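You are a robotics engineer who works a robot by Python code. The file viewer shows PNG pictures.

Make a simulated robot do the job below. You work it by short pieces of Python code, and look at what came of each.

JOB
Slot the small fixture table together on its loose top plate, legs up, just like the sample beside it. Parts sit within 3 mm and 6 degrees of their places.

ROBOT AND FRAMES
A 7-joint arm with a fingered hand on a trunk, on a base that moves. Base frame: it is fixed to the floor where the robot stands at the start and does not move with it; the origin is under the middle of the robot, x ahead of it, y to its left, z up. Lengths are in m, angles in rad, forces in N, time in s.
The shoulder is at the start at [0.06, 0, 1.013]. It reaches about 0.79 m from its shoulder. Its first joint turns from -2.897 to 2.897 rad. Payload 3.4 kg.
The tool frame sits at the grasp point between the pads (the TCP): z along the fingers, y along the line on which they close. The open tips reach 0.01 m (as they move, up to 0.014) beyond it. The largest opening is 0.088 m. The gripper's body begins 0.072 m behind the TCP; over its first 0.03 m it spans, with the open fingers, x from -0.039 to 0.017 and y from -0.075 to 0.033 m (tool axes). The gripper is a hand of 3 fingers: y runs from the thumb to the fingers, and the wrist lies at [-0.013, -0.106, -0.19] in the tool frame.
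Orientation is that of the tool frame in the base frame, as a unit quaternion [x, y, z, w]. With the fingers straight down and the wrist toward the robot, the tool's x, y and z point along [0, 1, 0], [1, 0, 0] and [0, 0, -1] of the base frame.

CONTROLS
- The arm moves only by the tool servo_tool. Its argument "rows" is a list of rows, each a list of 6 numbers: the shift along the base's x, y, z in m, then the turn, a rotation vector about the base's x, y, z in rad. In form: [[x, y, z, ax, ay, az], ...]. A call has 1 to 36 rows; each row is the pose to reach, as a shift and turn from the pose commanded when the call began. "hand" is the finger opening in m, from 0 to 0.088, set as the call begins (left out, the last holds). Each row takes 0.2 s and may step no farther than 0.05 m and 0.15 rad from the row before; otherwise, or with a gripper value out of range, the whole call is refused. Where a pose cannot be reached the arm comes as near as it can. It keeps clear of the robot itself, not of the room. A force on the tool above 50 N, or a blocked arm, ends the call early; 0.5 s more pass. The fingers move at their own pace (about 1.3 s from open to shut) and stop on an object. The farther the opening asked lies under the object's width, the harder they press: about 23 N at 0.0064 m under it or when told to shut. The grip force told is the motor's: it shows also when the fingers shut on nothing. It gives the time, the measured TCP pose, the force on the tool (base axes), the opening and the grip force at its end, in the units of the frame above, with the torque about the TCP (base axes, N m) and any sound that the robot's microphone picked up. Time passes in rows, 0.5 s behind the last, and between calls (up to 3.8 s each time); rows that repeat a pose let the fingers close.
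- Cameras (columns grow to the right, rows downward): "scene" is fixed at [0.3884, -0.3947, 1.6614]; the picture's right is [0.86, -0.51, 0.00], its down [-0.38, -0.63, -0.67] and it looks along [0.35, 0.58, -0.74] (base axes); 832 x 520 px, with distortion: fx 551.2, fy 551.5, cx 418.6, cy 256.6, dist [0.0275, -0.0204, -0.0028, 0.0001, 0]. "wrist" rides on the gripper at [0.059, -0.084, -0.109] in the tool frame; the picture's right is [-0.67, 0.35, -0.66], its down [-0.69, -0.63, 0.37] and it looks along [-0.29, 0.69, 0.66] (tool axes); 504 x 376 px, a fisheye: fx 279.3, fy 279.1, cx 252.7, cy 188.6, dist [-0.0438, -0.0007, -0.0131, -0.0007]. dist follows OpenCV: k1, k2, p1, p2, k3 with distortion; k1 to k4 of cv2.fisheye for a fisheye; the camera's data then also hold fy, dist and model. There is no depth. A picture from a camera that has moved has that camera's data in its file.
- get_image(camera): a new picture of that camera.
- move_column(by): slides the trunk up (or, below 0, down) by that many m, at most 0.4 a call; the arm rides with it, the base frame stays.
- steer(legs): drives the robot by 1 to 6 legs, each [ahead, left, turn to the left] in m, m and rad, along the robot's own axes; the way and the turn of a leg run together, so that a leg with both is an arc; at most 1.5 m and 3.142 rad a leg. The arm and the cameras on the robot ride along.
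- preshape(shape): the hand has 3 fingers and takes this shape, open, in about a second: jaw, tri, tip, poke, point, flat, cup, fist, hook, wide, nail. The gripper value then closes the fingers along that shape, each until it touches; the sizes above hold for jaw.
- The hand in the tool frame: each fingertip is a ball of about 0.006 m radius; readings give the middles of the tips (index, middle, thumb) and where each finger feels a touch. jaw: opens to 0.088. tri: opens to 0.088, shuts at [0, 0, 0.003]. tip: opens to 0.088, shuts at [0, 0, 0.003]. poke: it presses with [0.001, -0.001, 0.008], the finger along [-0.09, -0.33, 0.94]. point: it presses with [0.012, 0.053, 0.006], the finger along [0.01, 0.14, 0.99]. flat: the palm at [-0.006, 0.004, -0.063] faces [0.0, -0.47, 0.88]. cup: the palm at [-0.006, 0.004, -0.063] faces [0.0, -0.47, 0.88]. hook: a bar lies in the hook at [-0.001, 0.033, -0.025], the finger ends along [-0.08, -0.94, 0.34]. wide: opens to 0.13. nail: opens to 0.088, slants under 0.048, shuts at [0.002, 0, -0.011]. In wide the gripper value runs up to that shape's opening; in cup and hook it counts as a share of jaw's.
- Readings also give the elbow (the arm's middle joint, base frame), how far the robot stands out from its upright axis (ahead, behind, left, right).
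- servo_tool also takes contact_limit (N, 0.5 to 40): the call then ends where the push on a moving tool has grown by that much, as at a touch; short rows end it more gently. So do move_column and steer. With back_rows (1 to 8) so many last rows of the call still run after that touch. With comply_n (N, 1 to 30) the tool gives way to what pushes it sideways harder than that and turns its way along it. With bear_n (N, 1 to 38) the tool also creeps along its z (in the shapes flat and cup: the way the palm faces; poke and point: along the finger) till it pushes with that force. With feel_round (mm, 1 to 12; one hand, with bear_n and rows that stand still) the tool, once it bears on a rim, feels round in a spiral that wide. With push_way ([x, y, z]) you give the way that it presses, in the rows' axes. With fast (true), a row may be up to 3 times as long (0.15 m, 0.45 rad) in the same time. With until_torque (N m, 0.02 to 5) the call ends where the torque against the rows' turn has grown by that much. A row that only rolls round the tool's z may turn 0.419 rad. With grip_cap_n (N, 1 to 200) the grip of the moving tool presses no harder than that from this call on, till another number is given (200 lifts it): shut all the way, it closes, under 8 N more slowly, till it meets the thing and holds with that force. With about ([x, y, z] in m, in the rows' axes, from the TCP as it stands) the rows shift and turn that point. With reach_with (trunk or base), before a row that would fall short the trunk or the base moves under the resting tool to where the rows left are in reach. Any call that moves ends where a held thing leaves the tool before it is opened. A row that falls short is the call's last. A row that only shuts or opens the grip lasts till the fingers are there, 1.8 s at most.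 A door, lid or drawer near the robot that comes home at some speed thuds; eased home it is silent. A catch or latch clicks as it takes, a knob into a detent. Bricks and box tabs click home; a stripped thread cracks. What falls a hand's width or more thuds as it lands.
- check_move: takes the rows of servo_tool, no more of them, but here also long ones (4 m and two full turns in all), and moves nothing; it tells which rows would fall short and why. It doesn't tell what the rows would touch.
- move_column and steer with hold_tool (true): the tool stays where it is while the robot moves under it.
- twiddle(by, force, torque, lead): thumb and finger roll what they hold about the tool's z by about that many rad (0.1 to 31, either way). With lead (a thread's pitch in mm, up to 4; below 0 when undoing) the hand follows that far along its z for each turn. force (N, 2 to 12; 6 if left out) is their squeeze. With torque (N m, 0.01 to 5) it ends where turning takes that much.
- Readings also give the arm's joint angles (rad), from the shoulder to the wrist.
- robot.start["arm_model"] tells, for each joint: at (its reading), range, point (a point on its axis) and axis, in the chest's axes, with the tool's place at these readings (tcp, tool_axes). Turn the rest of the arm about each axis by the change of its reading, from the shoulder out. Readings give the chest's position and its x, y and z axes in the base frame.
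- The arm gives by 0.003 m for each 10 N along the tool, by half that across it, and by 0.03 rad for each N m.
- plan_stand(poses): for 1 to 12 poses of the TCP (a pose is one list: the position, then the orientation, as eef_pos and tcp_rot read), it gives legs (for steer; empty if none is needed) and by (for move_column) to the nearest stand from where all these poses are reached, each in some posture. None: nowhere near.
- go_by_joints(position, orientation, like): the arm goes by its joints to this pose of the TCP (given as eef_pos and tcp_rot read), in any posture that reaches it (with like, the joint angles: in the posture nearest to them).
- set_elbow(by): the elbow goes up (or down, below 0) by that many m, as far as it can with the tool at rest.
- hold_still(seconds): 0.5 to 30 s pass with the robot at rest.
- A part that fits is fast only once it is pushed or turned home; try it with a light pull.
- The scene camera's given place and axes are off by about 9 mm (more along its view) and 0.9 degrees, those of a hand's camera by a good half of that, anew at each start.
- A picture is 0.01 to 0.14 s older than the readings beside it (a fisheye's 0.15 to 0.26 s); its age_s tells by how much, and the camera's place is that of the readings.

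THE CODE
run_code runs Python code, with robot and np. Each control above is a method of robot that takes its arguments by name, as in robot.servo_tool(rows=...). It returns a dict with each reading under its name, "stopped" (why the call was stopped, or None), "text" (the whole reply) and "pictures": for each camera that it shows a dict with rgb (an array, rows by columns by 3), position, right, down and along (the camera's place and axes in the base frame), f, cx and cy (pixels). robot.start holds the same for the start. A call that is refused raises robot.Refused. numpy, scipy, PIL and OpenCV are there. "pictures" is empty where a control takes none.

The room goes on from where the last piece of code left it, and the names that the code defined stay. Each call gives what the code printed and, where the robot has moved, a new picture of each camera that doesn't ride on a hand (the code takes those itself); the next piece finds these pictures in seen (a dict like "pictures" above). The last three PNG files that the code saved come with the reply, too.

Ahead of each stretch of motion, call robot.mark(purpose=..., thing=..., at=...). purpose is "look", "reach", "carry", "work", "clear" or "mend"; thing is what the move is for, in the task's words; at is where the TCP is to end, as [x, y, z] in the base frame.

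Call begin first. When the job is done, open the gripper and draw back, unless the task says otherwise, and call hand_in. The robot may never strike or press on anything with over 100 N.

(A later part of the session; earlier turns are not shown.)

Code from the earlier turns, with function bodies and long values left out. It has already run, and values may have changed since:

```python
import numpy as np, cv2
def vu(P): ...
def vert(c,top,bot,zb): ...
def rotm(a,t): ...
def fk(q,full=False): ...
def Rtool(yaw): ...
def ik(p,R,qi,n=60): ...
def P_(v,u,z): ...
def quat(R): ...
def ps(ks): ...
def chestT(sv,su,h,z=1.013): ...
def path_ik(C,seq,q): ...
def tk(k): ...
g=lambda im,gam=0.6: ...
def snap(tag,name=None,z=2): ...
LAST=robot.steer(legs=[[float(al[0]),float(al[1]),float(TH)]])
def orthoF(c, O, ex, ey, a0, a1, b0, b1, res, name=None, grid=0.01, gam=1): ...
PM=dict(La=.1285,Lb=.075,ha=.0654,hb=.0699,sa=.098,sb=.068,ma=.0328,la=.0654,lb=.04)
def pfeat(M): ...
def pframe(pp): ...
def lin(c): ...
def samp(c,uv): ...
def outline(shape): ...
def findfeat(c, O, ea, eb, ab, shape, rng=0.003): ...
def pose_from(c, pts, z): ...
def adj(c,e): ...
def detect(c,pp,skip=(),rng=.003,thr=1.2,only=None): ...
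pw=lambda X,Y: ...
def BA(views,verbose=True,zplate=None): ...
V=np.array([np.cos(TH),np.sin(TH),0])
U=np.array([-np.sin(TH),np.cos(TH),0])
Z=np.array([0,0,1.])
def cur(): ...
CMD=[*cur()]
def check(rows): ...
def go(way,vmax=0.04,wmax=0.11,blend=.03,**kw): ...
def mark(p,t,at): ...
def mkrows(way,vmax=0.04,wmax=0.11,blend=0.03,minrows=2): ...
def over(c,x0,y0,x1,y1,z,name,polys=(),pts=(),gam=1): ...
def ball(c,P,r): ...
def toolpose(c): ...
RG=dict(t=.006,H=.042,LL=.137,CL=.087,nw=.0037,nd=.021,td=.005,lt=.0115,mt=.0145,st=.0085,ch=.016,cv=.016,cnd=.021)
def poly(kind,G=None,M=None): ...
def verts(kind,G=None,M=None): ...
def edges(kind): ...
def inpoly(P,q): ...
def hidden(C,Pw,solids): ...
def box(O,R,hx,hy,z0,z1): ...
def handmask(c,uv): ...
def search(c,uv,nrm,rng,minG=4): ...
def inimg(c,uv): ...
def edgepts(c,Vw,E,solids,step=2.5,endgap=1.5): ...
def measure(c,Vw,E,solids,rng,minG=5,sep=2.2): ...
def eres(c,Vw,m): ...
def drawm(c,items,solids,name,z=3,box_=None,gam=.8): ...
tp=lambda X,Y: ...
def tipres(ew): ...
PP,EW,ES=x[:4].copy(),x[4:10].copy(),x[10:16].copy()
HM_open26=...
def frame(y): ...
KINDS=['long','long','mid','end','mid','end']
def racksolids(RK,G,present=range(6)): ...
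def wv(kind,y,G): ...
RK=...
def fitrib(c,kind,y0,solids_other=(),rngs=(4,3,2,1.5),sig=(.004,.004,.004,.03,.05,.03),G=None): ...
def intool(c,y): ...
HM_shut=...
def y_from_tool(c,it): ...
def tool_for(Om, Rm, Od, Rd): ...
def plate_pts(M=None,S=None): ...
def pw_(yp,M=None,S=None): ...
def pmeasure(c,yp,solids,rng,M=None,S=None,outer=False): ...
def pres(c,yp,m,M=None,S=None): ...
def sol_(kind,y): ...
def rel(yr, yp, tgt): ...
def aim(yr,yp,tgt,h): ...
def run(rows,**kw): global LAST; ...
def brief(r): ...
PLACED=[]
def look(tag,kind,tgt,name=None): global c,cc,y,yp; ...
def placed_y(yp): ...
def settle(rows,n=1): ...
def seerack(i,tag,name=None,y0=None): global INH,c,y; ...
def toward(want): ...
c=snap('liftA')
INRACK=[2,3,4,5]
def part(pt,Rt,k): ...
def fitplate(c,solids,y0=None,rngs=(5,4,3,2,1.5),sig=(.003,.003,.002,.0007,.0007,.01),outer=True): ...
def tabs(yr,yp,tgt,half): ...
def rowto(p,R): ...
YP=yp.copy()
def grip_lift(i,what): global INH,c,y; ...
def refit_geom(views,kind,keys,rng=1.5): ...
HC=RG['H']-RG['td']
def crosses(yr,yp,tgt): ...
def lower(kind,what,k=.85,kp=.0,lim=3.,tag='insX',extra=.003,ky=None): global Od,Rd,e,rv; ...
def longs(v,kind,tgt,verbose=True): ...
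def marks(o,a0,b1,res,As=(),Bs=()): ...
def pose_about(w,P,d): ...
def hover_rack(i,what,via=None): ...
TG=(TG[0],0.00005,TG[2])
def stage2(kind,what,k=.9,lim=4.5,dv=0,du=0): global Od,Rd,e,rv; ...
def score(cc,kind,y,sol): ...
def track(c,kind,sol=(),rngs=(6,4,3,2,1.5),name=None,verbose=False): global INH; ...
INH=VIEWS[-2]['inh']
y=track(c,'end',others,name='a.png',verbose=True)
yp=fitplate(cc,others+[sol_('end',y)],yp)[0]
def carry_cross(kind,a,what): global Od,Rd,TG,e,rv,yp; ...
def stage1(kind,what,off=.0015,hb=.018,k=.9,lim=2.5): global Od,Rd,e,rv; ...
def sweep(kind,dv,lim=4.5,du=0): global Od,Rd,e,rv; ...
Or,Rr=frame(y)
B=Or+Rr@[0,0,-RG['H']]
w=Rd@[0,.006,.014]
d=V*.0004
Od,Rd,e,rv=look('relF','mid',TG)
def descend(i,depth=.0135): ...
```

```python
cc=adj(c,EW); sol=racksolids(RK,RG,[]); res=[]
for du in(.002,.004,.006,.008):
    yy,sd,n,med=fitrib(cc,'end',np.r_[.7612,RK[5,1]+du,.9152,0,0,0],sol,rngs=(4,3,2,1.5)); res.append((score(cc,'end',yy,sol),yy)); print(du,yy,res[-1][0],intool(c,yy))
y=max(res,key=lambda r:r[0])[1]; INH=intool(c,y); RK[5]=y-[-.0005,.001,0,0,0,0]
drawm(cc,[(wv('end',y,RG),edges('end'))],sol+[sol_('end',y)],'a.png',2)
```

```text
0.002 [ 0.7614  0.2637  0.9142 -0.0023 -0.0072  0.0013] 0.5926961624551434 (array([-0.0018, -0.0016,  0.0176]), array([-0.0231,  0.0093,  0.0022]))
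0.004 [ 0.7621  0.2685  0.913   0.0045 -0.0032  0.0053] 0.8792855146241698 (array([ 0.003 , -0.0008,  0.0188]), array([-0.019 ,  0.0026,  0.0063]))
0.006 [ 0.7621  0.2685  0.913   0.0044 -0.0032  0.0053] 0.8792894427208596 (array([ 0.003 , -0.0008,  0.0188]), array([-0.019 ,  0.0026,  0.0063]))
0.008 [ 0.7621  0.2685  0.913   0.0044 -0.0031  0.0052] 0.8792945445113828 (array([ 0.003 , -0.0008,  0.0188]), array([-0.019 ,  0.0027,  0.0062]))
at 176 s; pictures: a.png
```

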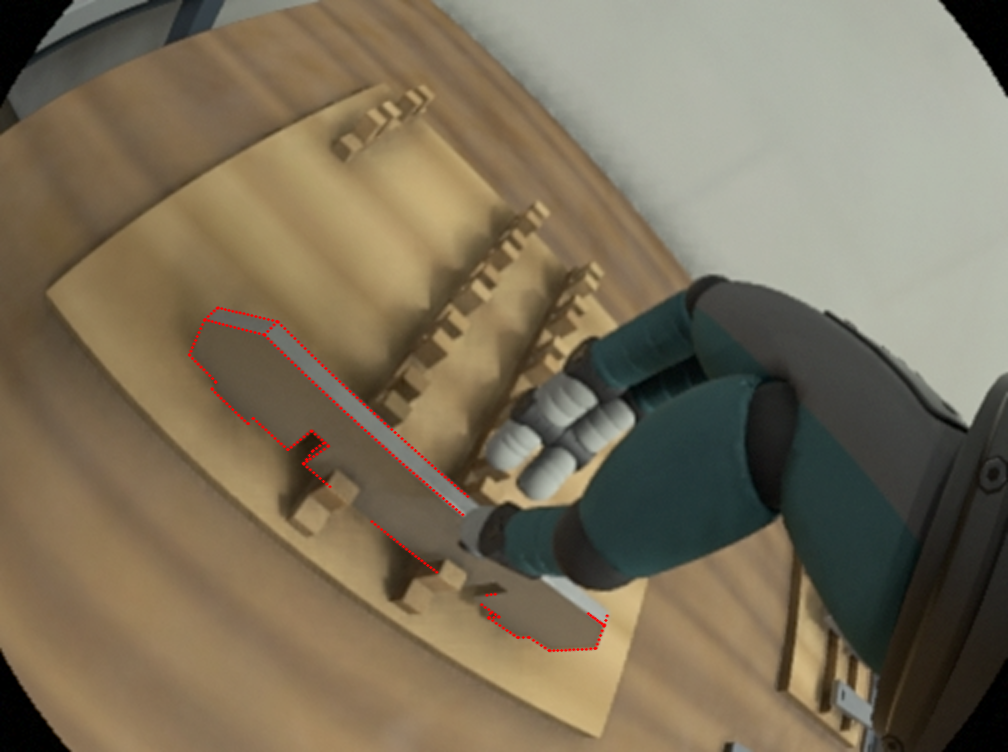

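```python
def seerack(i,tag,name=None,y0=None):
    global INH,c,y
    c=snap(tag); c['mask']=HM_shut+HM_open26; cc=adj(c,EW); sol=racksolids(RK,RG,[j for j in INRACK if j!=i]); res=[]
    for du in(0,-.002,.002):
        for dz in(0,.002):
            yy=fitrib(cc,KINDS[i],RK[i]+[-.0005,.001+du,dz,0,0,0],sol,rngs=(5,4,3,2,1.5))[0]; res.append((score(cc,KINDS[i],yy,sol),yy))
    s,y=max(res,key=lambda r:r[0]); INH=intool(c,y); print(tag,y,'in tool',INH[0]*1000,INH[1],'score %.2f'%s); return y
if descend(5,.013): grip_lift(5,'second chamfered end rib')
```

```text
t 178.3 stop:  | vuz [0.76   0.2668 0.8985] cmd [0.7593 0.2664 0.9012] F [-0.3 -0.3 -0.2] mean T [-0.01  0.02 -0.03] open 0.0106 grip 0.0 q [1.672, -0.515, 2.026, 1.972, 0.396, 0.377, 0.237]
at5 [ 0.7605  0.2649  0.915   0.0042 -0.0026  0.0021] in tool [ -1.7495  -0.0306 -16.4018] [-0.0167  0.0047  0.0047] score 0.84
t 179.3 stop:  | vuz [0.76   0.2644 0.8983] cmd [0.7593 0.265  0.9012] F [1.  0.5 0.6]  T [-0.03 -0.02 -0.04] open 0.0 grip 23.3 q [1.674, -0.51, 2.025, 1.979, 0.396, 0.372, 0.234]
  * touch: [[0.006, 0.0038, 0.0041], [-0.0089, 0.0044, 0.0023], [-0.0002, -0.0019, 0.0031]]
t 181.4 stop:  | vuz [0.7609 0.2659 0.9254] cmd [0.7593 0.265  0.9272] F [ 0.3  1.  -3.8]  T [ 0.03  0.02 -0.02] open 0.0 grip 23.2 q [1.6, -0.482, 1.936, 1.946, 0.354, 0.449, 0.257]
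  * touch: [[0.0052, 0.0038, 0.0051], [-0.0091, 0.0035, 0.0029], [0.0, -0.003, 0.0031]]
lift5 rib [0.7611 0.2645 0.941  0.0268 0.0287 0.0159] | in tool [ -0.6953   0.215  -16.8924] [ 0.0145 -0.0187  0.0181] n 327 med 0.15 score 0.91
at 181 s; pictures: scene, a.png
```

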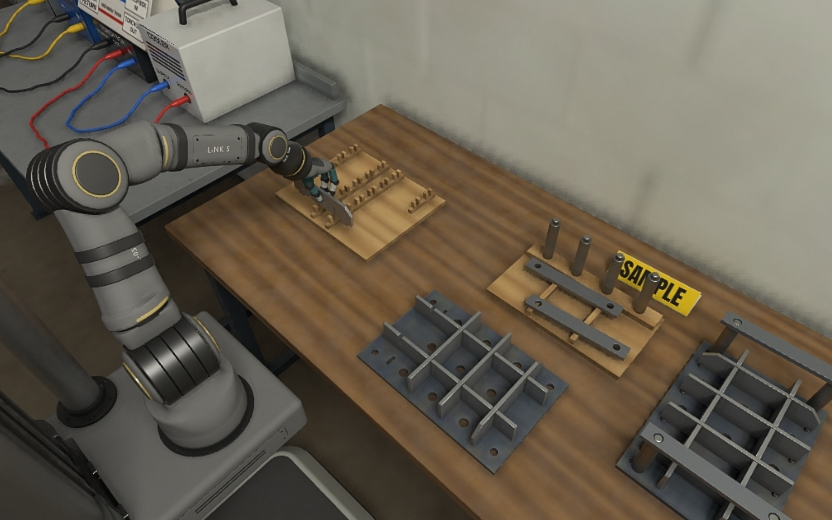

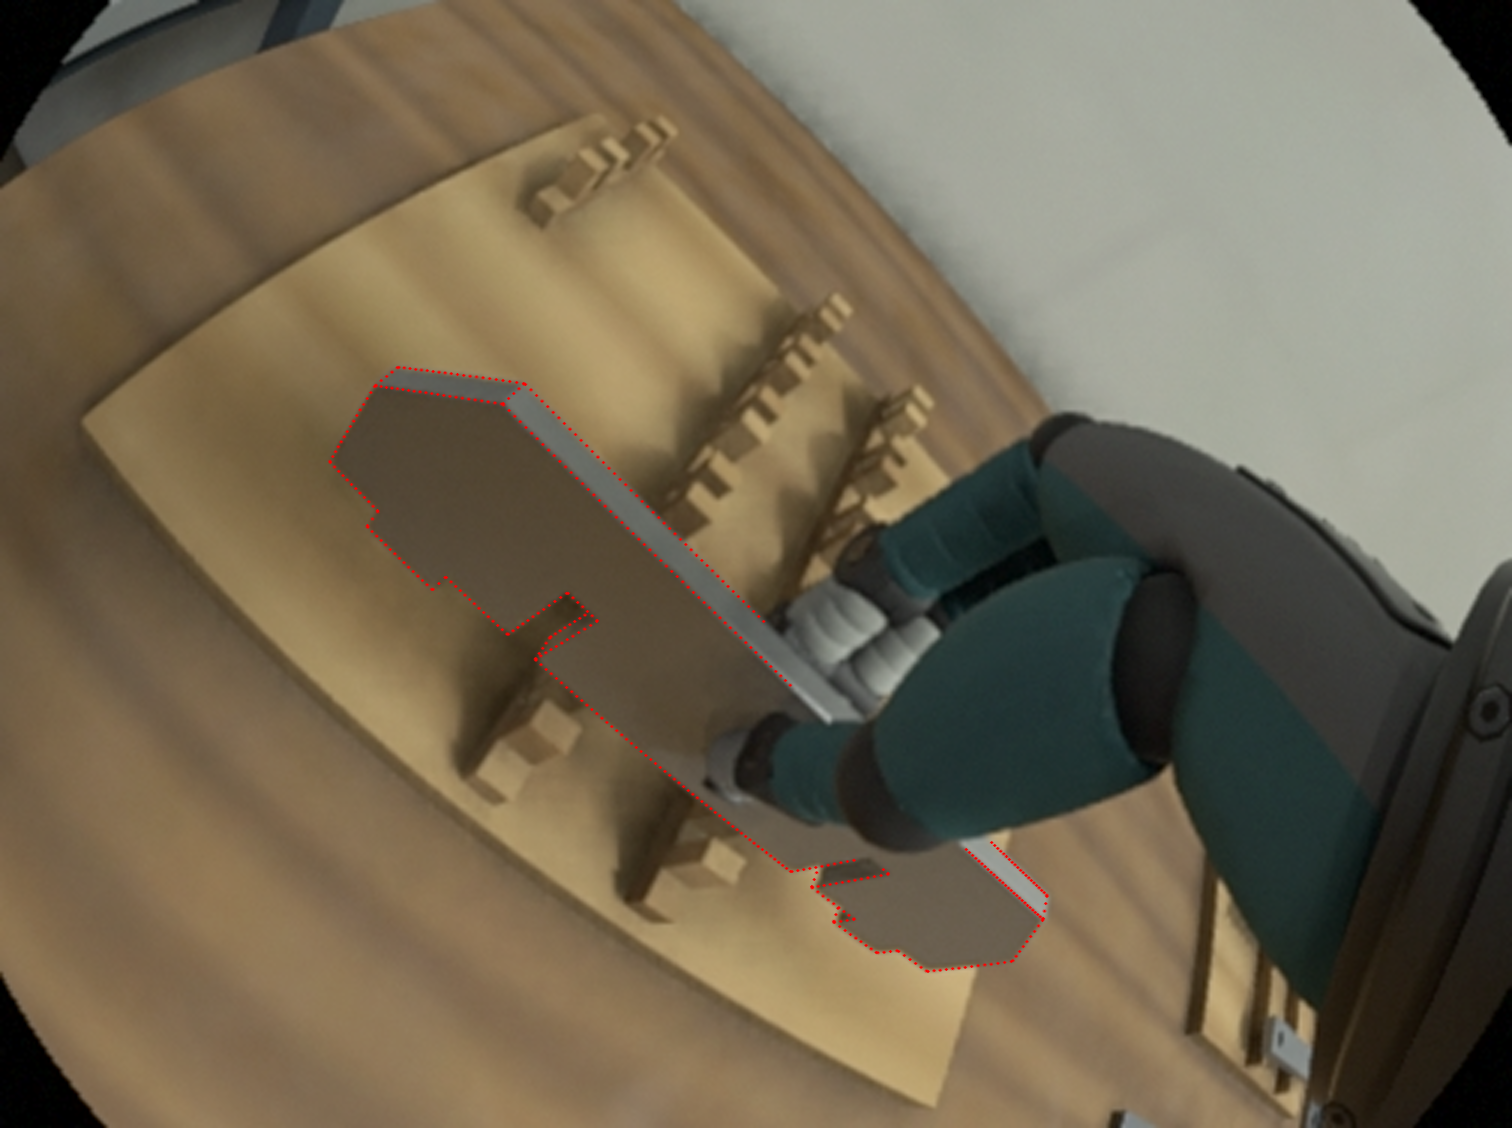

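```python
def carry_cross(kind,a,what):
    global TG,yp,Od,Rd,e,rv
    TG=(a-.0002,-.0001,-np.pi/2); yp=YP.copy(); pt,Rt=aim(y,yp,(TG[0],TG[1],TG[2]+.025),HC+.006); mark('carry',what,pt); p0=CMD[0].copy()
    up=p0.copy(); up[2]=.97; pre=pt+U*.03+V*.01; pre[2]=.972
    rows=settle(mkrows([(up,CMD[1]),(pre,Rt),(pt+Z*.015,Rt),(pt,Rt)],vmax=.03,wmax=.1,blend=.025),3); print(len(rows)); r=check(rows)
    if 'every row' in r['text']:
        run(rows); Od,Rd,e,rv=look('hovX',kind,TG,'a.png'); crosses(y,yp,TG); longs(c,kind,TG)
carry_cross('end',PM['sa'],'second chamfered end rib')
```

```text
tab err mm (along, across, height) [ 93.5  348.92  32.5 ] rot (roll,pitch,yaw) [0.0448 0.0015 1.5629]
24
check: every row is in reach | fingertips at the last pose, as now bent (base frame): [[0.68, 0.092, 0.931], [0.667, 0.088, 0.931], [0.672, 0.102, 0.932]]
t 186.3 stop:  | vuz [ 0.6765 -0.0837  0.9364] cmd [ 0.6744 -0.0838  0.9372] F [ 0.4 -0.  -4.2] mean T [-0.03 -0.   -0.02] open 0.0 grip 22.8 q [1.957, -0.845, 1.477, 2.103, 0.302, 0.864, 1.011]
  * touch: [[0.0045, 0.0032, 0.0031], [-0.0112, 0.0028, 0.0019], [0.0005, -0.0031, 0.0039]]
hovX rib [ 0.6754 -0.0843  0.9528 -0.0485  0.0415 -1.6012] | in tool [  0.2118   0.3543 -16.5144] [ 0.0127  0.0393 -0.0372] n 326 med 0.13 score 0.89
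  plate [ 0.6744 -0.1828  0.8587 -0.0002 -0.0012 -0.0019] tool-cmd [-674.1  182.4 -859.5]
  tab err mm (along, across, height) [-1.93  0.47 44.45] rot (roll,pitch,yaw) [-0.0043  0.0583 -0.0289]
   crossing 1 [-1.63 -0.66 48.81]
   crossing -1 [-1.46  1.64 53.42]
  long 1 floor v 39.71 top v 39.69 t 5.80 | cross notch bottom v 37.91 (diff -1.80) z 48.8 | notch top v 39.19 du -0.59
  long -1 floor v -39.88 top v -39.88 t 6.10 | cross notch bottom v -41.20 (diff -1.32) z 53.4 | notch top v -39.91 du 1.72
at 186 s; pictures: scene, a.png
```

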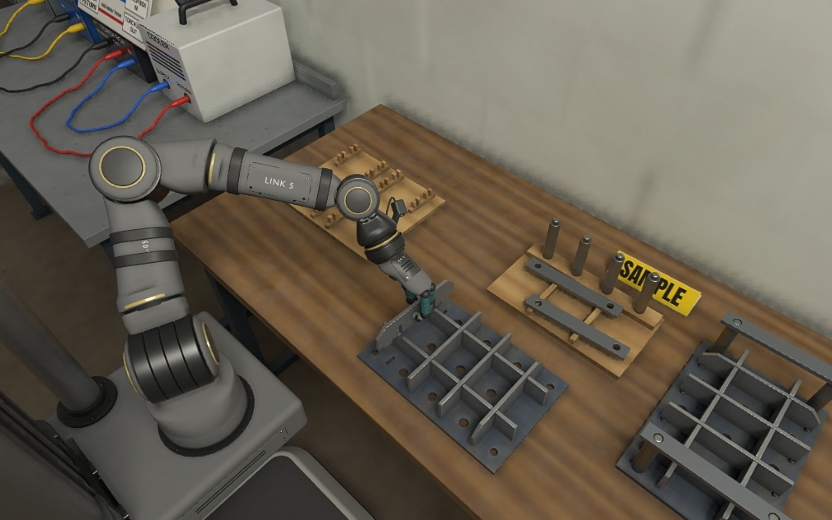

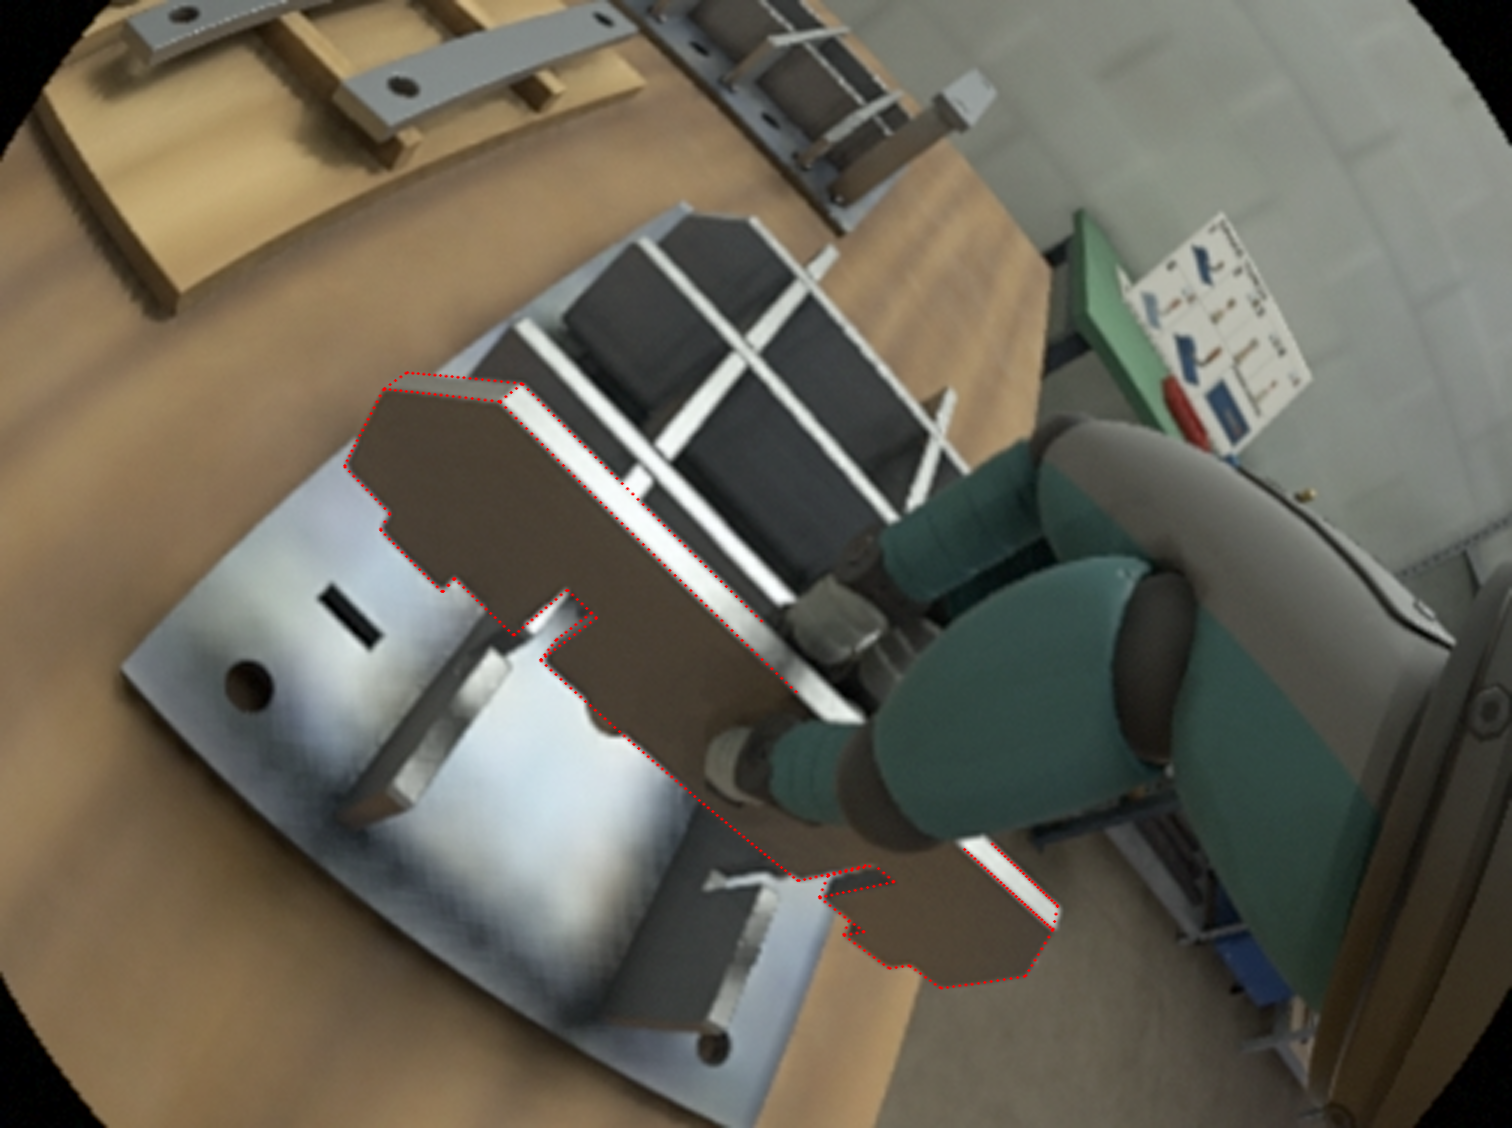

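```python
def stage1(kind,what,off=0,hb=.023,k=.95,lim=2.5):
    global Od,Rd,e,rv
    Od,Rd,e,rv=rel(y,yp,TG); w=Rd@(-rv*[.7,.95,k]); Or,Rr=frame(y); B=Or+Rr@[0,0,-RG['H']]; eb=Rd.T@(B-Od); d=-Rd[:,:2]@(eb[:2]-[off,0])*k; D=eb[2]-hb; gap=eb[2]-RG['H']
    mark('work',what,CMD[0]+d-Z*eb[2])
    rows=[pose_about(w*f,B,d*f-Z*z) for f,z in((.5,gap*.1),(1,gap*.25),(1,gap*.45),(1,gap*.65),(1,gap*.85))]
    zs=[gap,gap+.002]+list(np.linspace(gap+.002,D,7)[1:])+[D]*3
    run(np.array(rows+[pose_about(w,B,d-Z*z) for z in zs]),contact_limit=lim)
    Od,Rd,e,rv=look('st1',kind,TG,'a.png'); crosses(y,yp,TG); longs(c,kind,TG)
stage1('end','second chamfered end rib',off=.0003)
```

```text
tab err mm (along, across, height) [-1.93  0.47 44.45] rot (roll,pitch,yaw) [-0.0043  0.0583 -0.0289]
t 188.3 stop: stopped in row 8: the force on the tool changed by as much as was aske | vuz [ 0.6758 -0.0845  0.9272] cmd [ 0.6746 -0.0843  0.9271] F [-0.7  0.4 -3.7]  T [-0.02 -0.    0.  ] open 0.0 grip 23.2 q [1.915, -0.826, 1.461, 2.175, 0.328, 0.763, 1.005]
  * touch: [[0.0052, 0.0028, 0.0035], [-0.0087, 0.004, 0.0033], [-0.001, -0.0022, 0.0031]]
st1 rib [ 0.6736 -0.0851  0.9433  0.0265 -0.0004 -1.4239] | in tool [ -0.6159   0.8076 -16.3504] [0.0362 0.0232 0.1129] n 302 med 0.13 score 0.89
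  plate [ 0.6745 -0.1825  0.8581 -0.0001 -0.0012 -0.0018] tool-cmd [-674.3  182.3 -858.2]
  tab err mm (along, across, height) [-0.12  0.44 35.42] rot (roll,pitch,yaw) [ 0.0172 -0.0163  0.1487]
   crossing 1 [-0.66  6.18 42.78]
   crossing -1 [ 0.23 -5.55 41.39]
  long 1 floor v 39.77 top v 39.69 t 5.70 | cross notch bottom v 38.88 (diff -0.89) z 42.8 | notch top v 38.55 du 5.77
  long -1 floor v -39.69 top v -39.60 t 5.78 | cross notch bottom v -39.51 (diff 0.18) z 41.4 | notch top v -39.84 du -5.96
at 188 s; pictures: scene, a.png
```

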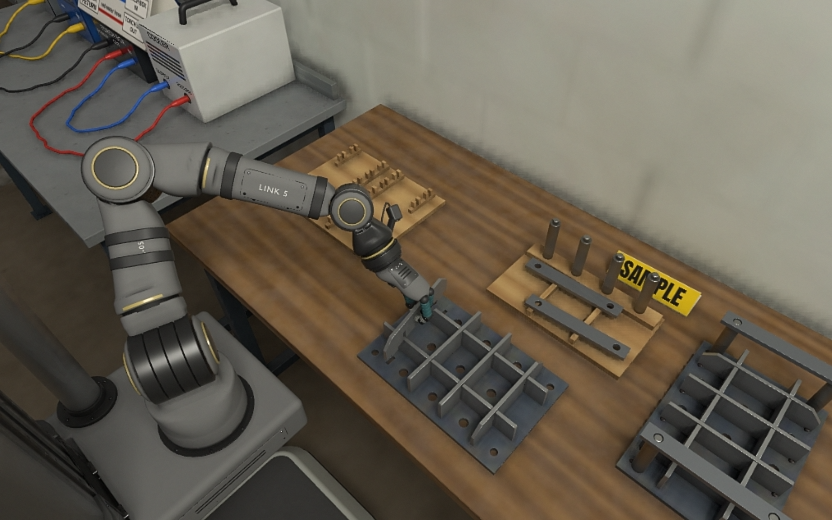

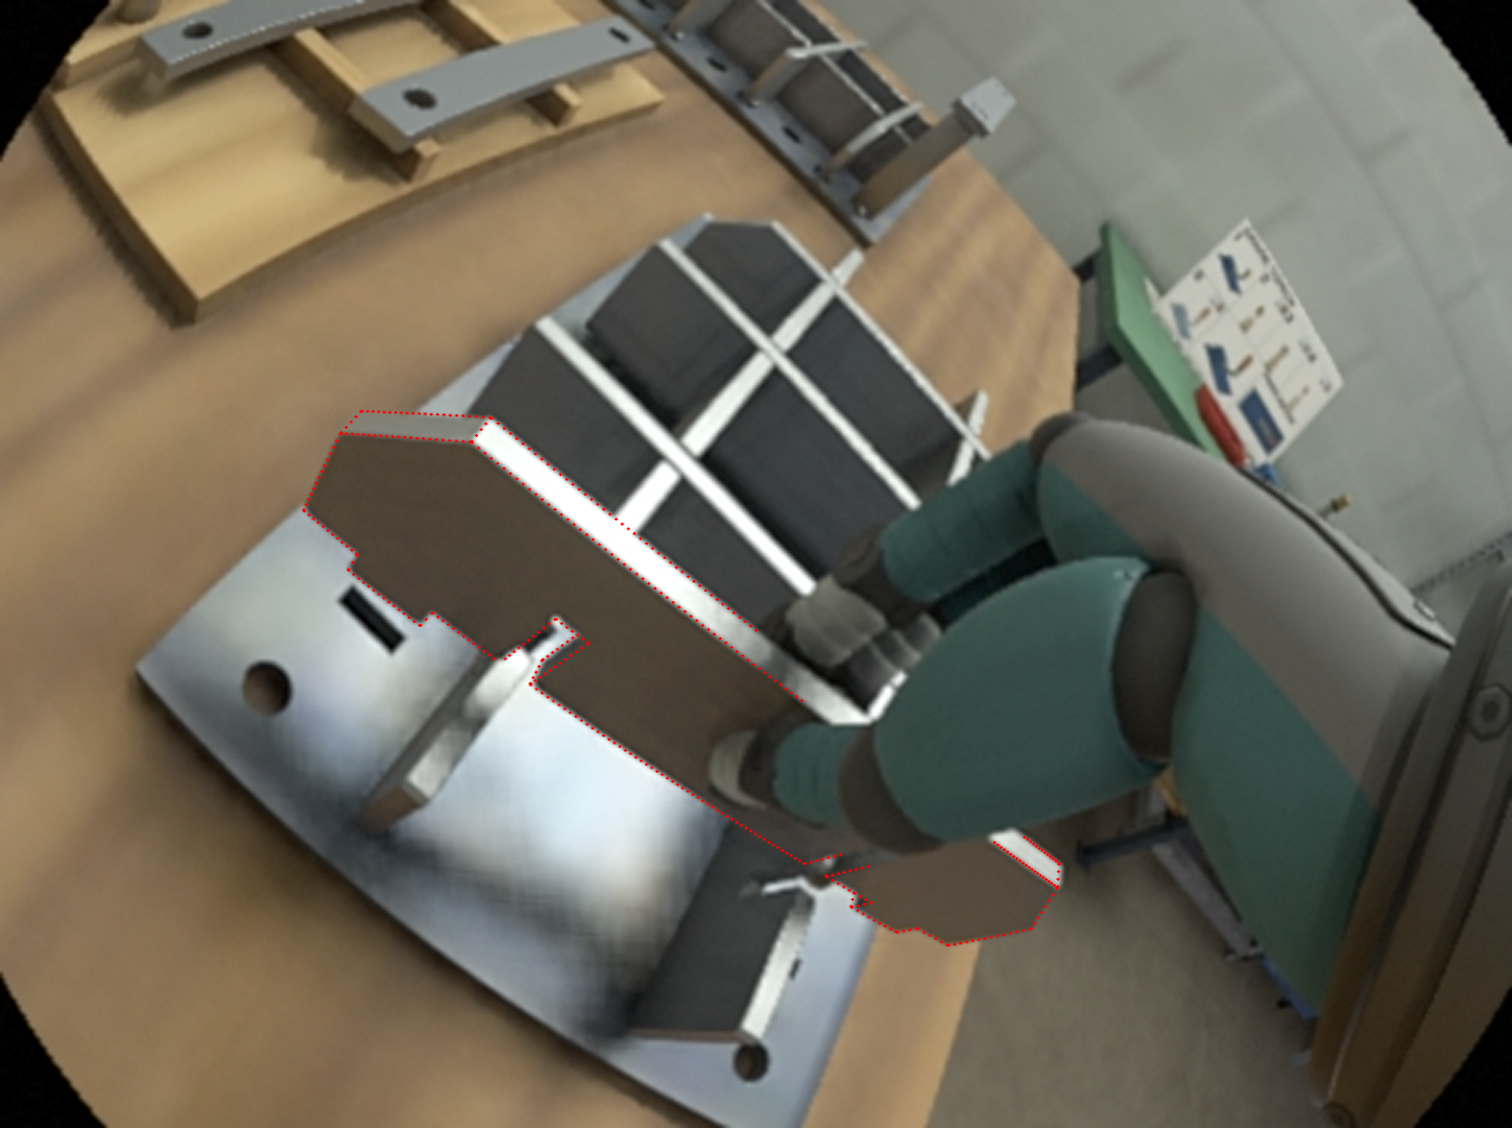

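```python
Od,Rd,e,rv=rel(y,yp,TG); Or,Rr=frame(y); B=Or+Rr@[0,0,-RG['H']]; w=Rd@[-.012,.012,-.135]; d=-U*.0004+Z*.0035+V*.001
mark('mend','second chamfered end rib',CMD[0]-Z*.042)
run([[0,0,.003,0,0,0]]+[pose_about(w*f,B,d) for f in(.25,.55,.85,1,1,1,1)])
Od,Rd,e,rv=look('adjG','end',TG); crosses(y,yp,TG); print(c['tips'])
```

```text
tab err mm (along, across, height) [-0.12  0.44 35.42] rot (roll,pitch,yaw) [ 0.0172 -0.0163  0.1487]
t 190.0 stop:  | vuz [ 0.6766 -0.0853  0.9317] cmd [ 0.676  -0.0844  0.9306] F [-0.1 -0.1 -3.6] mean T [ 0.    0.01 -0.01] open 0.0 grip 22.7 q [1.969, -0.895, 1.484, 2.103, 0.339, 0.883, 1.114]
  * touch: [[0.0047, 0.0026, 0.0026], [-0.0067, 0.004, 0.0026], [0.0011, -0.0035, 0.0029]]
adjG rib [ 0.6744 -0.0848  0.9477  0.064  -0.0538 -1.5712] | in tool [ -1.0514   0.8059 -16.3096] [ 0.038  -0.0399  0.0994] n 314 med 0.14 score 0.91
  plate [ 0.6753 -0.1826  0.8587 -0.0001 -0.0012 -0.0019] tool-cmd [-675.3  182.4 -857.8]
  tab err mm (along, across, height) [ 2.75  0.21 39.39] rot (roll,pitch,yaw) [ 0.0067 -0.0738  0.0007]
   crossing 1 [ 2.15  0.19 48.97]
   crossing -1 [ 2.36  0.15 43.12]
[[0.0046, 0.0066, 0.0048], [-0.0075, 0.0069, 0.0028], [-0.0003, -0.0068, 0.0026]]
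at 190 s; pictures: scene
```

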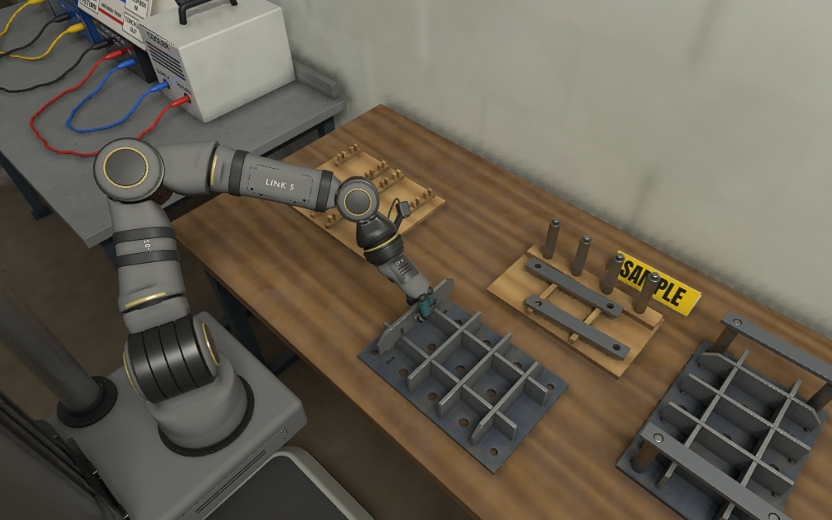

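```python
Od,Rd,e,rv=rel(y,yp,TG); Or,Rr=frame(y); N=Or+Rr@[-PM['lb'],0,-RG['H']]; w=Rd@[-.004,.06,0]; d=-V*.0008-U*.0001
mark('work','second chamfered end rib',CMD[0]-Z*.04)
rows=[pose_about(w*f,N,d*f-Z*z) for f,z in((.2,.001),(.45,.002),(.7,.0035),(1,.005),(1,.008),(1,.012),(1,.016),(1,.019),(1,.0205),(1,.0205),(1,.0205),(1,.0205))]
run(rows,contact_limit=2.5)
Od,Rd,e,rv=look('st1G','end',TG); crosses(y,yp,TG); longs(c,'end',TG); print(c['tips'])
```

```text
tab err mm (along, across, height) [ 2.75  0.21 39.39] rot (roll,pitch,yaw) [ 0.0067 -0.0738  0.0007]
t 193.4 stop:  | vuz [ 0.6775 -0.084   0.9102] cmd [ 0.6769 -0.0844  0.9078] F [ 0.3 -1.4 -3.4] mean T [-0.03  0.03  0.06] open 0.0 grip 22.7 q [2.035, -0.929, 1.58, 2.077, 0.342, 0.888, 1.122]
  * touch: [[0.0047, 0.0031, 0.0035], [-0.0081, 0.0038, 0.0034], [0.0007, -0.0031, 0.0038]]
st1G rib [ 0.6782 -0.0852  0.9247 -0.0259  0.0191 -1.5827] | in tool [ -0.1543   0.5874 -16.423 ] [ 0.0312 -0.0007  0.0875] n 279 med 0.11 score 0.95
  plate [ 0.6761 -0.183   0.8572 -0.0001 -0.0012 -0.0016] tool-cmd [-675.2  182.2 -856.7]
  tab err mm (along, across, height) [ 0.65 -0.3  17.77] rot (roll,pitch,yaw) [-0.0042  0.0298 -0.0105]
   crossing 1 [ 0.83 -0.69 23.26]
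   crossing -1 [ 0.87  0.15 25.62]
  long 1 floor v 39.74 top v 39.76 t 5.85 | cross notch bottom v 40.36 (diff 0.62) z 23.3 | notch top v 41.02 du -0.60
  long -1 floor v -39.81 top v -39.82 t 6.11 | cross notch bottom v -38.87 (diff 0.94) z 25.6 | notch top v -38.21 du 0.24
[[0.0054, 0.0061, 0.0033], [-0.0078, 0.0072, 0.0032], [0.0004, -0.0056, 0.0024]]
at 193 s; pictures: scene
```

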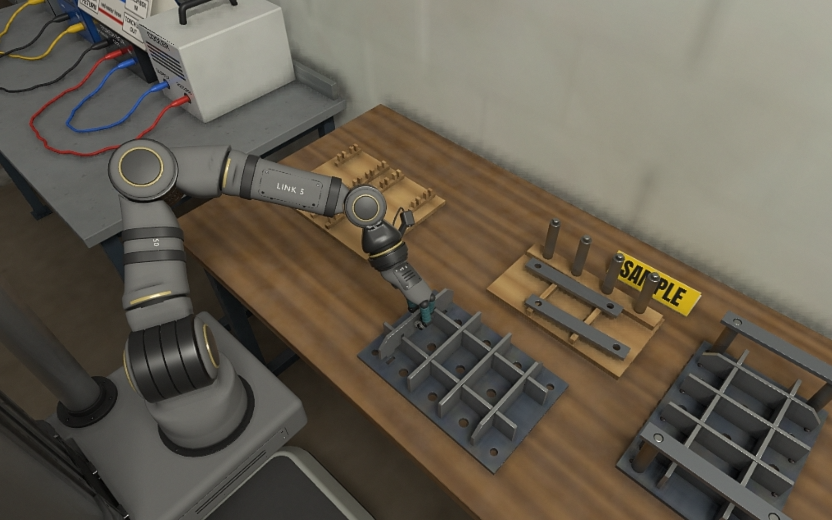

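```python
Od,Rd,e,rv=rel(y,yp,TG); Or,Rr=frame(y); B=Or+Rr@[0,0,-RG['H']]; w=Rd@[0,-.02,.04]
run([pose_about(w*f,B,-U*.0005*f-V*dv-Z*z) for f,dv,z in((.5,0,0),(1,0,.0005),(1,.0005,.001),(1,.0007,.0012),(1,.0007,.0012),(1,.0007,.0012))])
Od,Rd,e,rv=look('adjG2','end',TG); crosses(y,yp,TG); longs(c,'end',TG); print(c['tips'])
```

```text
tab err mm (along, across, height) [ 0.65 -0.3  17.77] rot (roll,pitch,yaw) [-0.0042  0.0298 -0.0105]
t 194.7 stop:  | vuz [ 0.6777 -0.0841  0.9079] cmd [ 0.6756 -0.0849  0.9066] F [ 0.5 -2.2 -2.6] mean T [0.   0.   0.06] open 0.0 grip 23.0 q [2.009, -0.908, 1.567, 2.112, 0.346, 0.836, 1.098]
  * touch: [[0.0056, 0.0032, 0.0035], [-0.0082, 0.0038, 0.0031], [0.0007, -0.0027, 0.003]]
adjG2 rib [ 0.6761 -0.0856  0.9243 -0.0217  0.0212 -1.5772] | in tool [  0.2696   0.7961 -16.3317] [0.0303 0.017  0.0551] n 280 med 0.13 score 0.92
  plate [ 0.674  -0.1835  0.8586 -0.0001 -0.0012 -0.0012] tool-cmd [-674.   183.  -857.3]
  tab err mm (along, across, height) [ 0.76 -0.08 15.93] rot (roll,pitch,yaw) [-0.0002  0.0284 -0.0054]
   crossing 1 [ 0.94 -0.29 21.47]
   crossing -1 [ 0.97  0.14 23.73]
  long 1 floor v 39.81 top v 39.85 t 5.79 | cross notch bottom v 40.47 (diff 0.67) z 21.5 | notch top v 41.10 du -0.29
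  long -1 floor v -39.77 top v -39.64 t 6.05 | cross notch bottom v -38.77 (diff 1.00) z 23.7 | notch top v -38.14 du 0.14
[[0.0054, 0.0061, 0.0033], [-0.0078, 0.0072, 0.0032], [0.0004, -0.0056, 0.0024]]
at 195 s; pictures: scene
```

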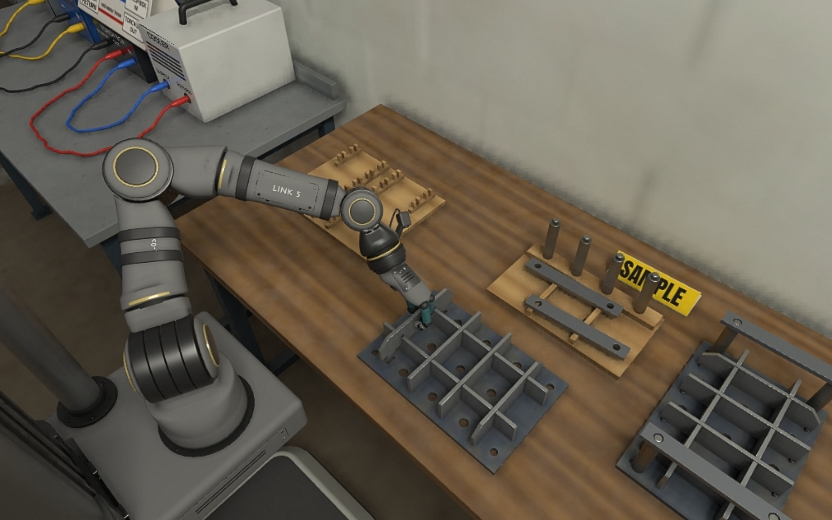

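```python
Od,Rd,e,rv=rel(y,yp,TG); Or,Rr=frame(y); B=Or+Rr@[0,0,-RG['H']]; w=Rd@[0,0,.012]
run([pose_about(w*f,B,-U*.0015*f) for f in(.5,1,1,1,1)])
Od,Rd,e,rv=look('adjG3','end',TG); crosses(y,yp,TG); longs(c,'end',TG); print(c['tips'])
```

```text
tab err mm (along, across, height) [ 0.76 -0.08 15.93] rot (roll,pitch,yaw) [-0.0002  0.0284 -0.0054]
t 196.2 stop:  | vuz [ 0.6778 -0.0846  0.9076] cmd [ 0.6756 -0.0864  0.9066] F [-0.1  1.1 -3.5] mean T [0.03 0.   0.04] open 0.0 grip 22.6 q [2.009, -0.902, 1.566, 2.121, 0.344, 0.824, 1.087]
  * touch: [[0.0049, 0.0025, 0.003], [-0.0079, 0.003, 0.0031], [0.0013, -0.0031, 0.002]]
adjG3 rib [ 0.6755 -0.0853  0.9259 -0.0041  0.0099 -1.5755] | in tool [ -0.0752   0.4038 -16.5398] [ 0.038  -0.0004  0.047 ] n 291 med 0.12 score 0.94
  plate [ 0.6748 -0.1827  0.8605 -0.0002 -0.0013 -0.0012] tool-cmd [-675.   183.7 -857.7]
  tab err mm (along, across, height) [ 0.31 -0.27 15.68] rot (roll,pitch,yaw) [ 0.0039  0.0102 -0.0035]
   crossing 1 [ 0.38 -0.43 21.95]
   crossing -1 [ 0.38 -0.15 22.76]
  long 1 floor v 39.74 top v 39.77 t 5.87 | cross notch bottom v 39.92 (diff 0.17) z 21.9 | notch top v 40.14 du -0.52
  long -1 floor v -39.70 top v -39.65 t 6.04 | cross notch bottom v -39.35 (diff 0.35) z 22.8 | notch top v -39.13 du -0.24
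[[0.0054, 0.0061, 0.0033], [-0.0078, 0.0072, 0.0032], [0.0021, -0.0071, 0.0032]]
at 196 s; pictures: scene
```

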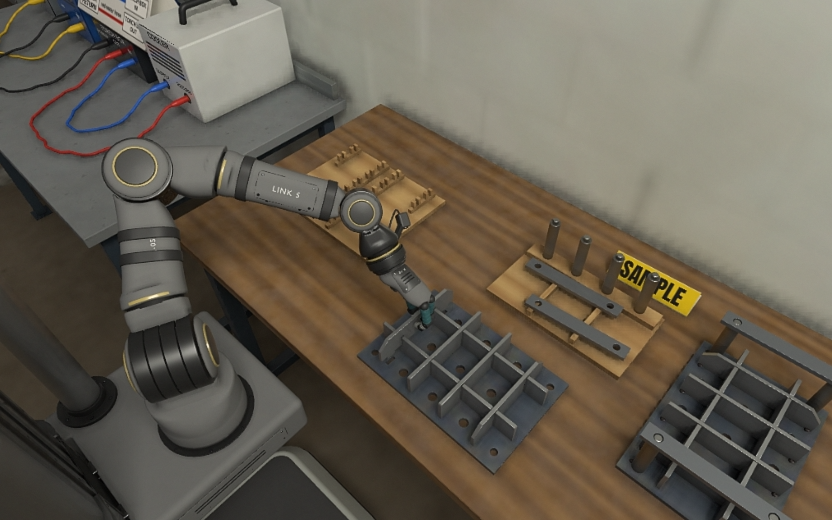

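```python
run([[*(U*.0005-V*.0005-Z*.0006),0,0,0]]*4)
Od,Rd,e,rv=look('adjG4','end',TG); crosses(y,yp,TG); longs(c,'end',TG); print(c['tips'])
```

```text
t 197.1 stop:  | vuz [ 0.6777 -0.0848  0.9075] cmd [ 0.6751 -0.0859  0.906 ] F [ 0.7  2.  -3.3] mean T [ 0.02 -0.01  0.04] open 0.0 grip 23.2 q [2.009, -0.901, 1.566, 2.121, 0.344, 0.822, 1.087]
  * touch: [[0.0045, 0.0025, 0.0031], [-0.0079, 0.0033, 0.0037], [0.0011, -0.0022, 0.0031]]
adjG4 rib [ 0.6755 -0.0853  0.9257 -0.0018  0.0101 -1.5767] | in tool [ -0.0396   0.3628 -16.426 ] [ 0.0396 -0.0015  0.0457] n 285 med 0.12 score 0.94
  plate [ 0.6747 -0.1826  0.8605 -0.0002 -0.0013 -0.0016] tool-cmd [-674.6  182.9 -857.2]
  tab err mm (along, across, height) [ 0.35 -0.37 15.43] rot (roll,pitch,yaw) [ 0.0055  0.0089 -0.0044]
   crossing 1 [ 0.41 -0.58 21.75]
   crossing -1 [ 0.41 -0.23 22.45]
  long 1 floor v 39.72 top v 39.73 t 5.89 | cross notch bottom v 39.94 (diff 0.22) z 21.7 | notch top v 40.14 du -0.70
  long -1 floor v -39.72 top v -39.65 t 6.08 | cross notch bottom v -39.33 (diff 0.39) z 22.5 | notch top v -39.13 du -0.35
[[0.0052, 0.005, 0.003], [-0.0078, 0.0072, 0.0032], [0.0021, -0.0071, 0.0032]]
at 197 s; pictures: scene
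```

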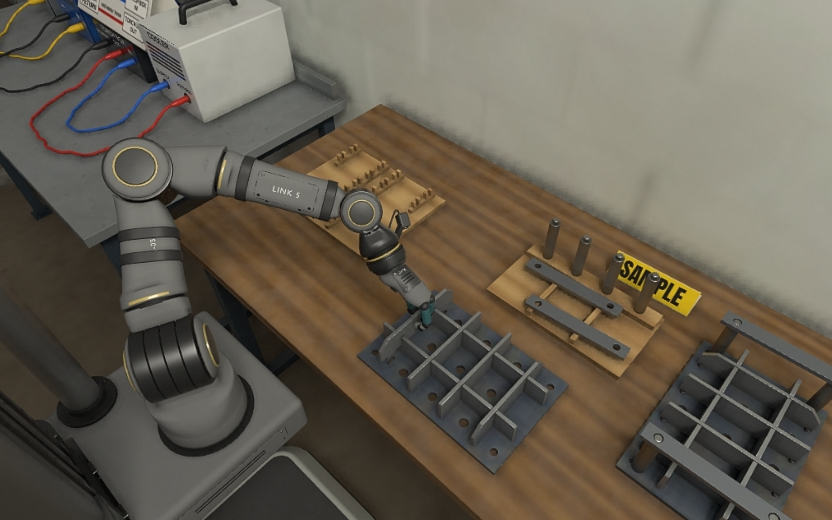

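```python
Od,Rd,e,rv=rel(y,yp,TG); Or,Rr=frame(y); B=Or+Rr@[0,0,-RG['H']]; w=Rd@[0,0,.012]
run([pose_about(w,B,U*.0008-V*.0002)]*4)
Od,Rd,e,rv=look('adjG5','end',TG); crosses(y,yp,TG); longs(c,'end',TG); print(c['tips'])
```

```text
tab err mm (along, across, height) [ 0.35 -0.37 15.43] rot (roll,pitch,yaw) [ 0.0055  0.0089 -0.0044]
t 198.0 stop:  | vuz [ 0.6773 -0.0848  0.9072] cmd [ 0.6749 -0.0851  0.906 ] F [-0.2  2.5 -3.1] mean T [ 0.04 -0.    0.06] open 0.0 grip 22.7 q [2.005, -0.897, 1.566, 2.128, 0.342, 0.813, 1.079]
  * touch: [[0.0059, 0.0014, 0.0031], [-0.0097, 0.0028, 0.0027], [0.0016, -0.003, 0.0032]]
adjG5 rib [ 0.6751 -0.0852  0.9235  0.005   0.0007 -1.5778] | in tool [ -0.1804   0.04   -16.3314] [ 0.0364 -0.0106  0.0348] n 287 med 0.12 score 0.94
  plate [ 0.6745 -0.1824  0.8587 -0.0001 -0.0012 -0.0024] tool-cmd [-674.5  181.8 -857.5]
  tab err mm (along, across, height) [ 0.56 -0.53 15.02] rot (roll,pitch,yaw) [ 0.0038 -0.0015 -0.0046]
   crossing 1 [ 0.55 -0.74 21.76]
   crossing -1 [ 0.55 -0.38 21.64]
  long 1 floor v 39.76 top v 39.74 t 5.81 | cross notch bottom v 40.09 (diff 0.33) z 21.8 | notch top v 40.05 du -0.82
  long -1 floor v -39.65 top v -39.55 t 5.98 | cross notch bottom v -39.18 (diff 0.47) z 21.6 | notch top v -39.22 du -0.46
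[[0.0052, 0.0052, 0.0028], [-0.0092, 0.006, 0.003], [0.0022, -0.0067, 0.0027]]
at 198 s; pictures: scene
```

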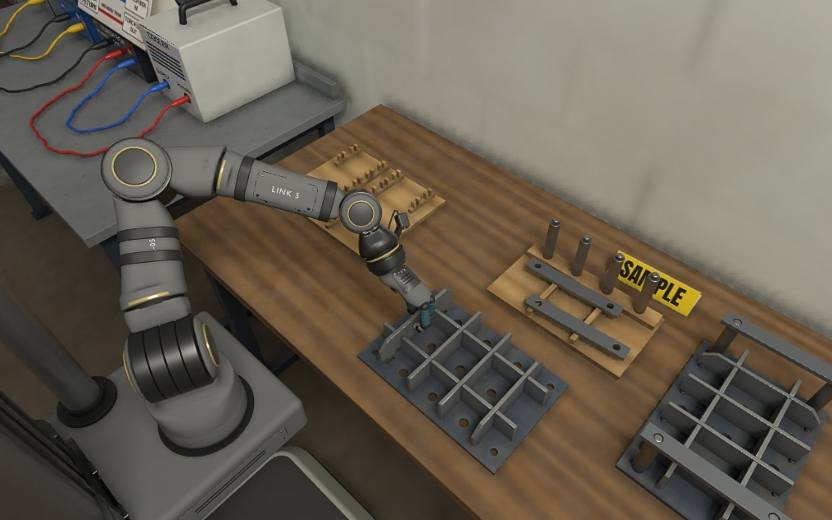

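```python
run([[*(U*.001-V*.0003),0,0,0]]+[[*(U*.001-V*.0007),0,0,0]]*4)
Od,Rd,e,rv=look('adjG6','end',TG); crosses(y,yp,TG); longs(c,'end',TG); print(c['tips'])
```

```text
t 199.5 stop:  | vuz [ 0.6755 -0.084   0.9081] cmd [ 0.6742 -0.0841  0.906 ] F [ 0.2 -0.9 -3.8] mean T [-0.04 -0.03  0.  ] open 0.0 grip 22.8 q [1.995, -0.899, 1.559, 2.131, 0.342, 0.817, 1.082]
  * touch: [[0.0062, 0.0028, 0.0034], [-0.0103, 0.0031, 0.0037], [0.0011, -0.0035, 0.0026]]
adjG6 rib [ 0.6748 -0.0842  0.9243  0.0114 -0.0358 -1.5783] | in tool [  0.0592  -0.0087 -16.1752] [ 0.0189 -0.0373  0.0347] n 289 med 0.12 score 0.94
  plate [ 0.6752 -0.1826  0.8586 -0.0002 -0.0013 -0.0029] tool-cmd [-675.   182.  -856.5]
  tab err mm (along, across, height) [ 0.94 -0.24 15.91] rot (roll,pitch,yaw) [-0.0153 -0.0287 -0.0048]
   crossing 1 [ 0.73 -0.32 23.72]
   crossing -1 [ 0.76  0.05 21.44]
  long 1 floor v 39.62 top v 39.60 t 5.88 | cross notch bottom v 40.26 (diff 0.65) z 23.7 | notch top v 39.63 du 0.02
  long -1 floor v -39.80 top v -39.75 t 6.02 | cross notch bottom v -38.98 (diff 0.83) z 21.4 | notch top v -39.61 du 0.38
[[0.0052, 0.0052, 0.0028], [-0.0095, 0.0071, 0.0029], [0.0012, -0.0074, 0.0028]]
at 199 s; pictures: scene
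```

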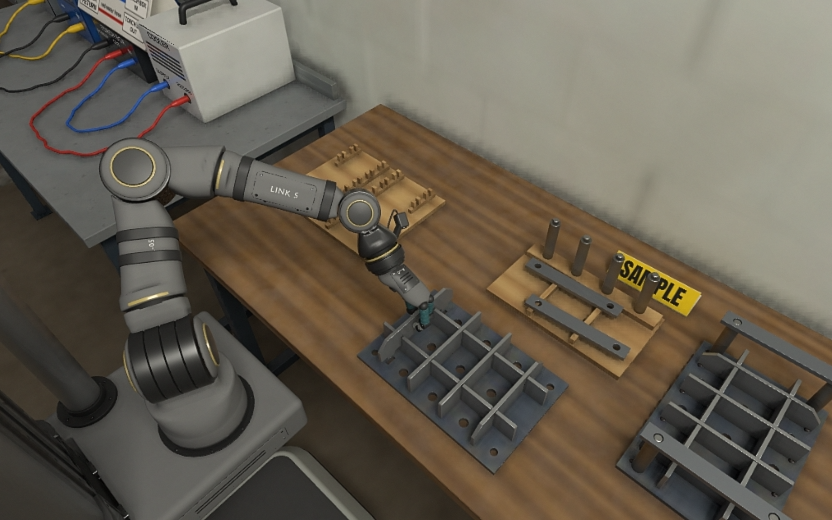

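```python
Od,Rd,e,rv=rel(y,yp,TG); w=Rd@[.006,.03,0]
run([[*((-U*.0003-Z*.0004)*f),*(w*f)] for f in(.6,1,1,1)])
Od,Rd,e,rv=look('adjG7','end',TG); crosses(y,yp,TG); longs(c,'end',TG); print(c['tips'])
```

```text
tab err mm (along, across, height) [ 0.94 -0.24 15.91] rot (roll,pitch,yaw) [-0.0153 -0.0287 -0.0048]
t 200.6 stop:  | vuz [ 0.6753 -0.0838  0.9085] cmd [ 0.6742 -0.0844  0.9056] F [ 0.3 -0.1 -3.3] mean T [-0.03  0.02  0.01] open 0.0 grip 22.9 q [2.016, -0.901, 1.574, 2.108, 0.332, 0.843, 1.072]
  * touch: [[0.0062, 0.0034, 0.0032], [-0.0106, 0.0027, 0.0029], [0.0019, -0.0031, 0.0029]]
adjG7 rib [ 0.674  -0.0827  0.9245  0.0001 -0.0033 -1.6113] | in tool [ -0.3062   0.0251 -16.2638] [ 0.0282 -0.0403 -0.001 ] n 284 med 0.12 score 0.95
  plate [ 0.6743 -0.1809  0.8593 -0.0002 -0.0014 -0.0015] tool-cmd [-674.9  182.1 -856.7]
  tab err mm (along, across, height) [-0.16  0.15 15.41] rot (roll,pitch,yaw) [-0.0018 -0.0008 -0.039 ]
   crossing 1 [-0.19 -1.39 22.12]
   crossing -1 [-0.13  1.7  22.05]
  long 1 floor v 39.62 top v 39.52 t 5.84 | cross notch bottom v 39.34 (diff -0.28) z 22.1 | notch top v 39.33 du -1.35
  long -1 floor v -39.85 top v -39.72 t 6.10 | cross notch bottom v -39.87 (diff -0.02) z 22.1 | notch top v -39.89 du 1.74
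[[0.0064, 0.006, 0.0036], [-0.0102, 0.0053, 0.0036], [0.0012, -0.0074, 0.0028]]
at 201 s; pictures: scene
```

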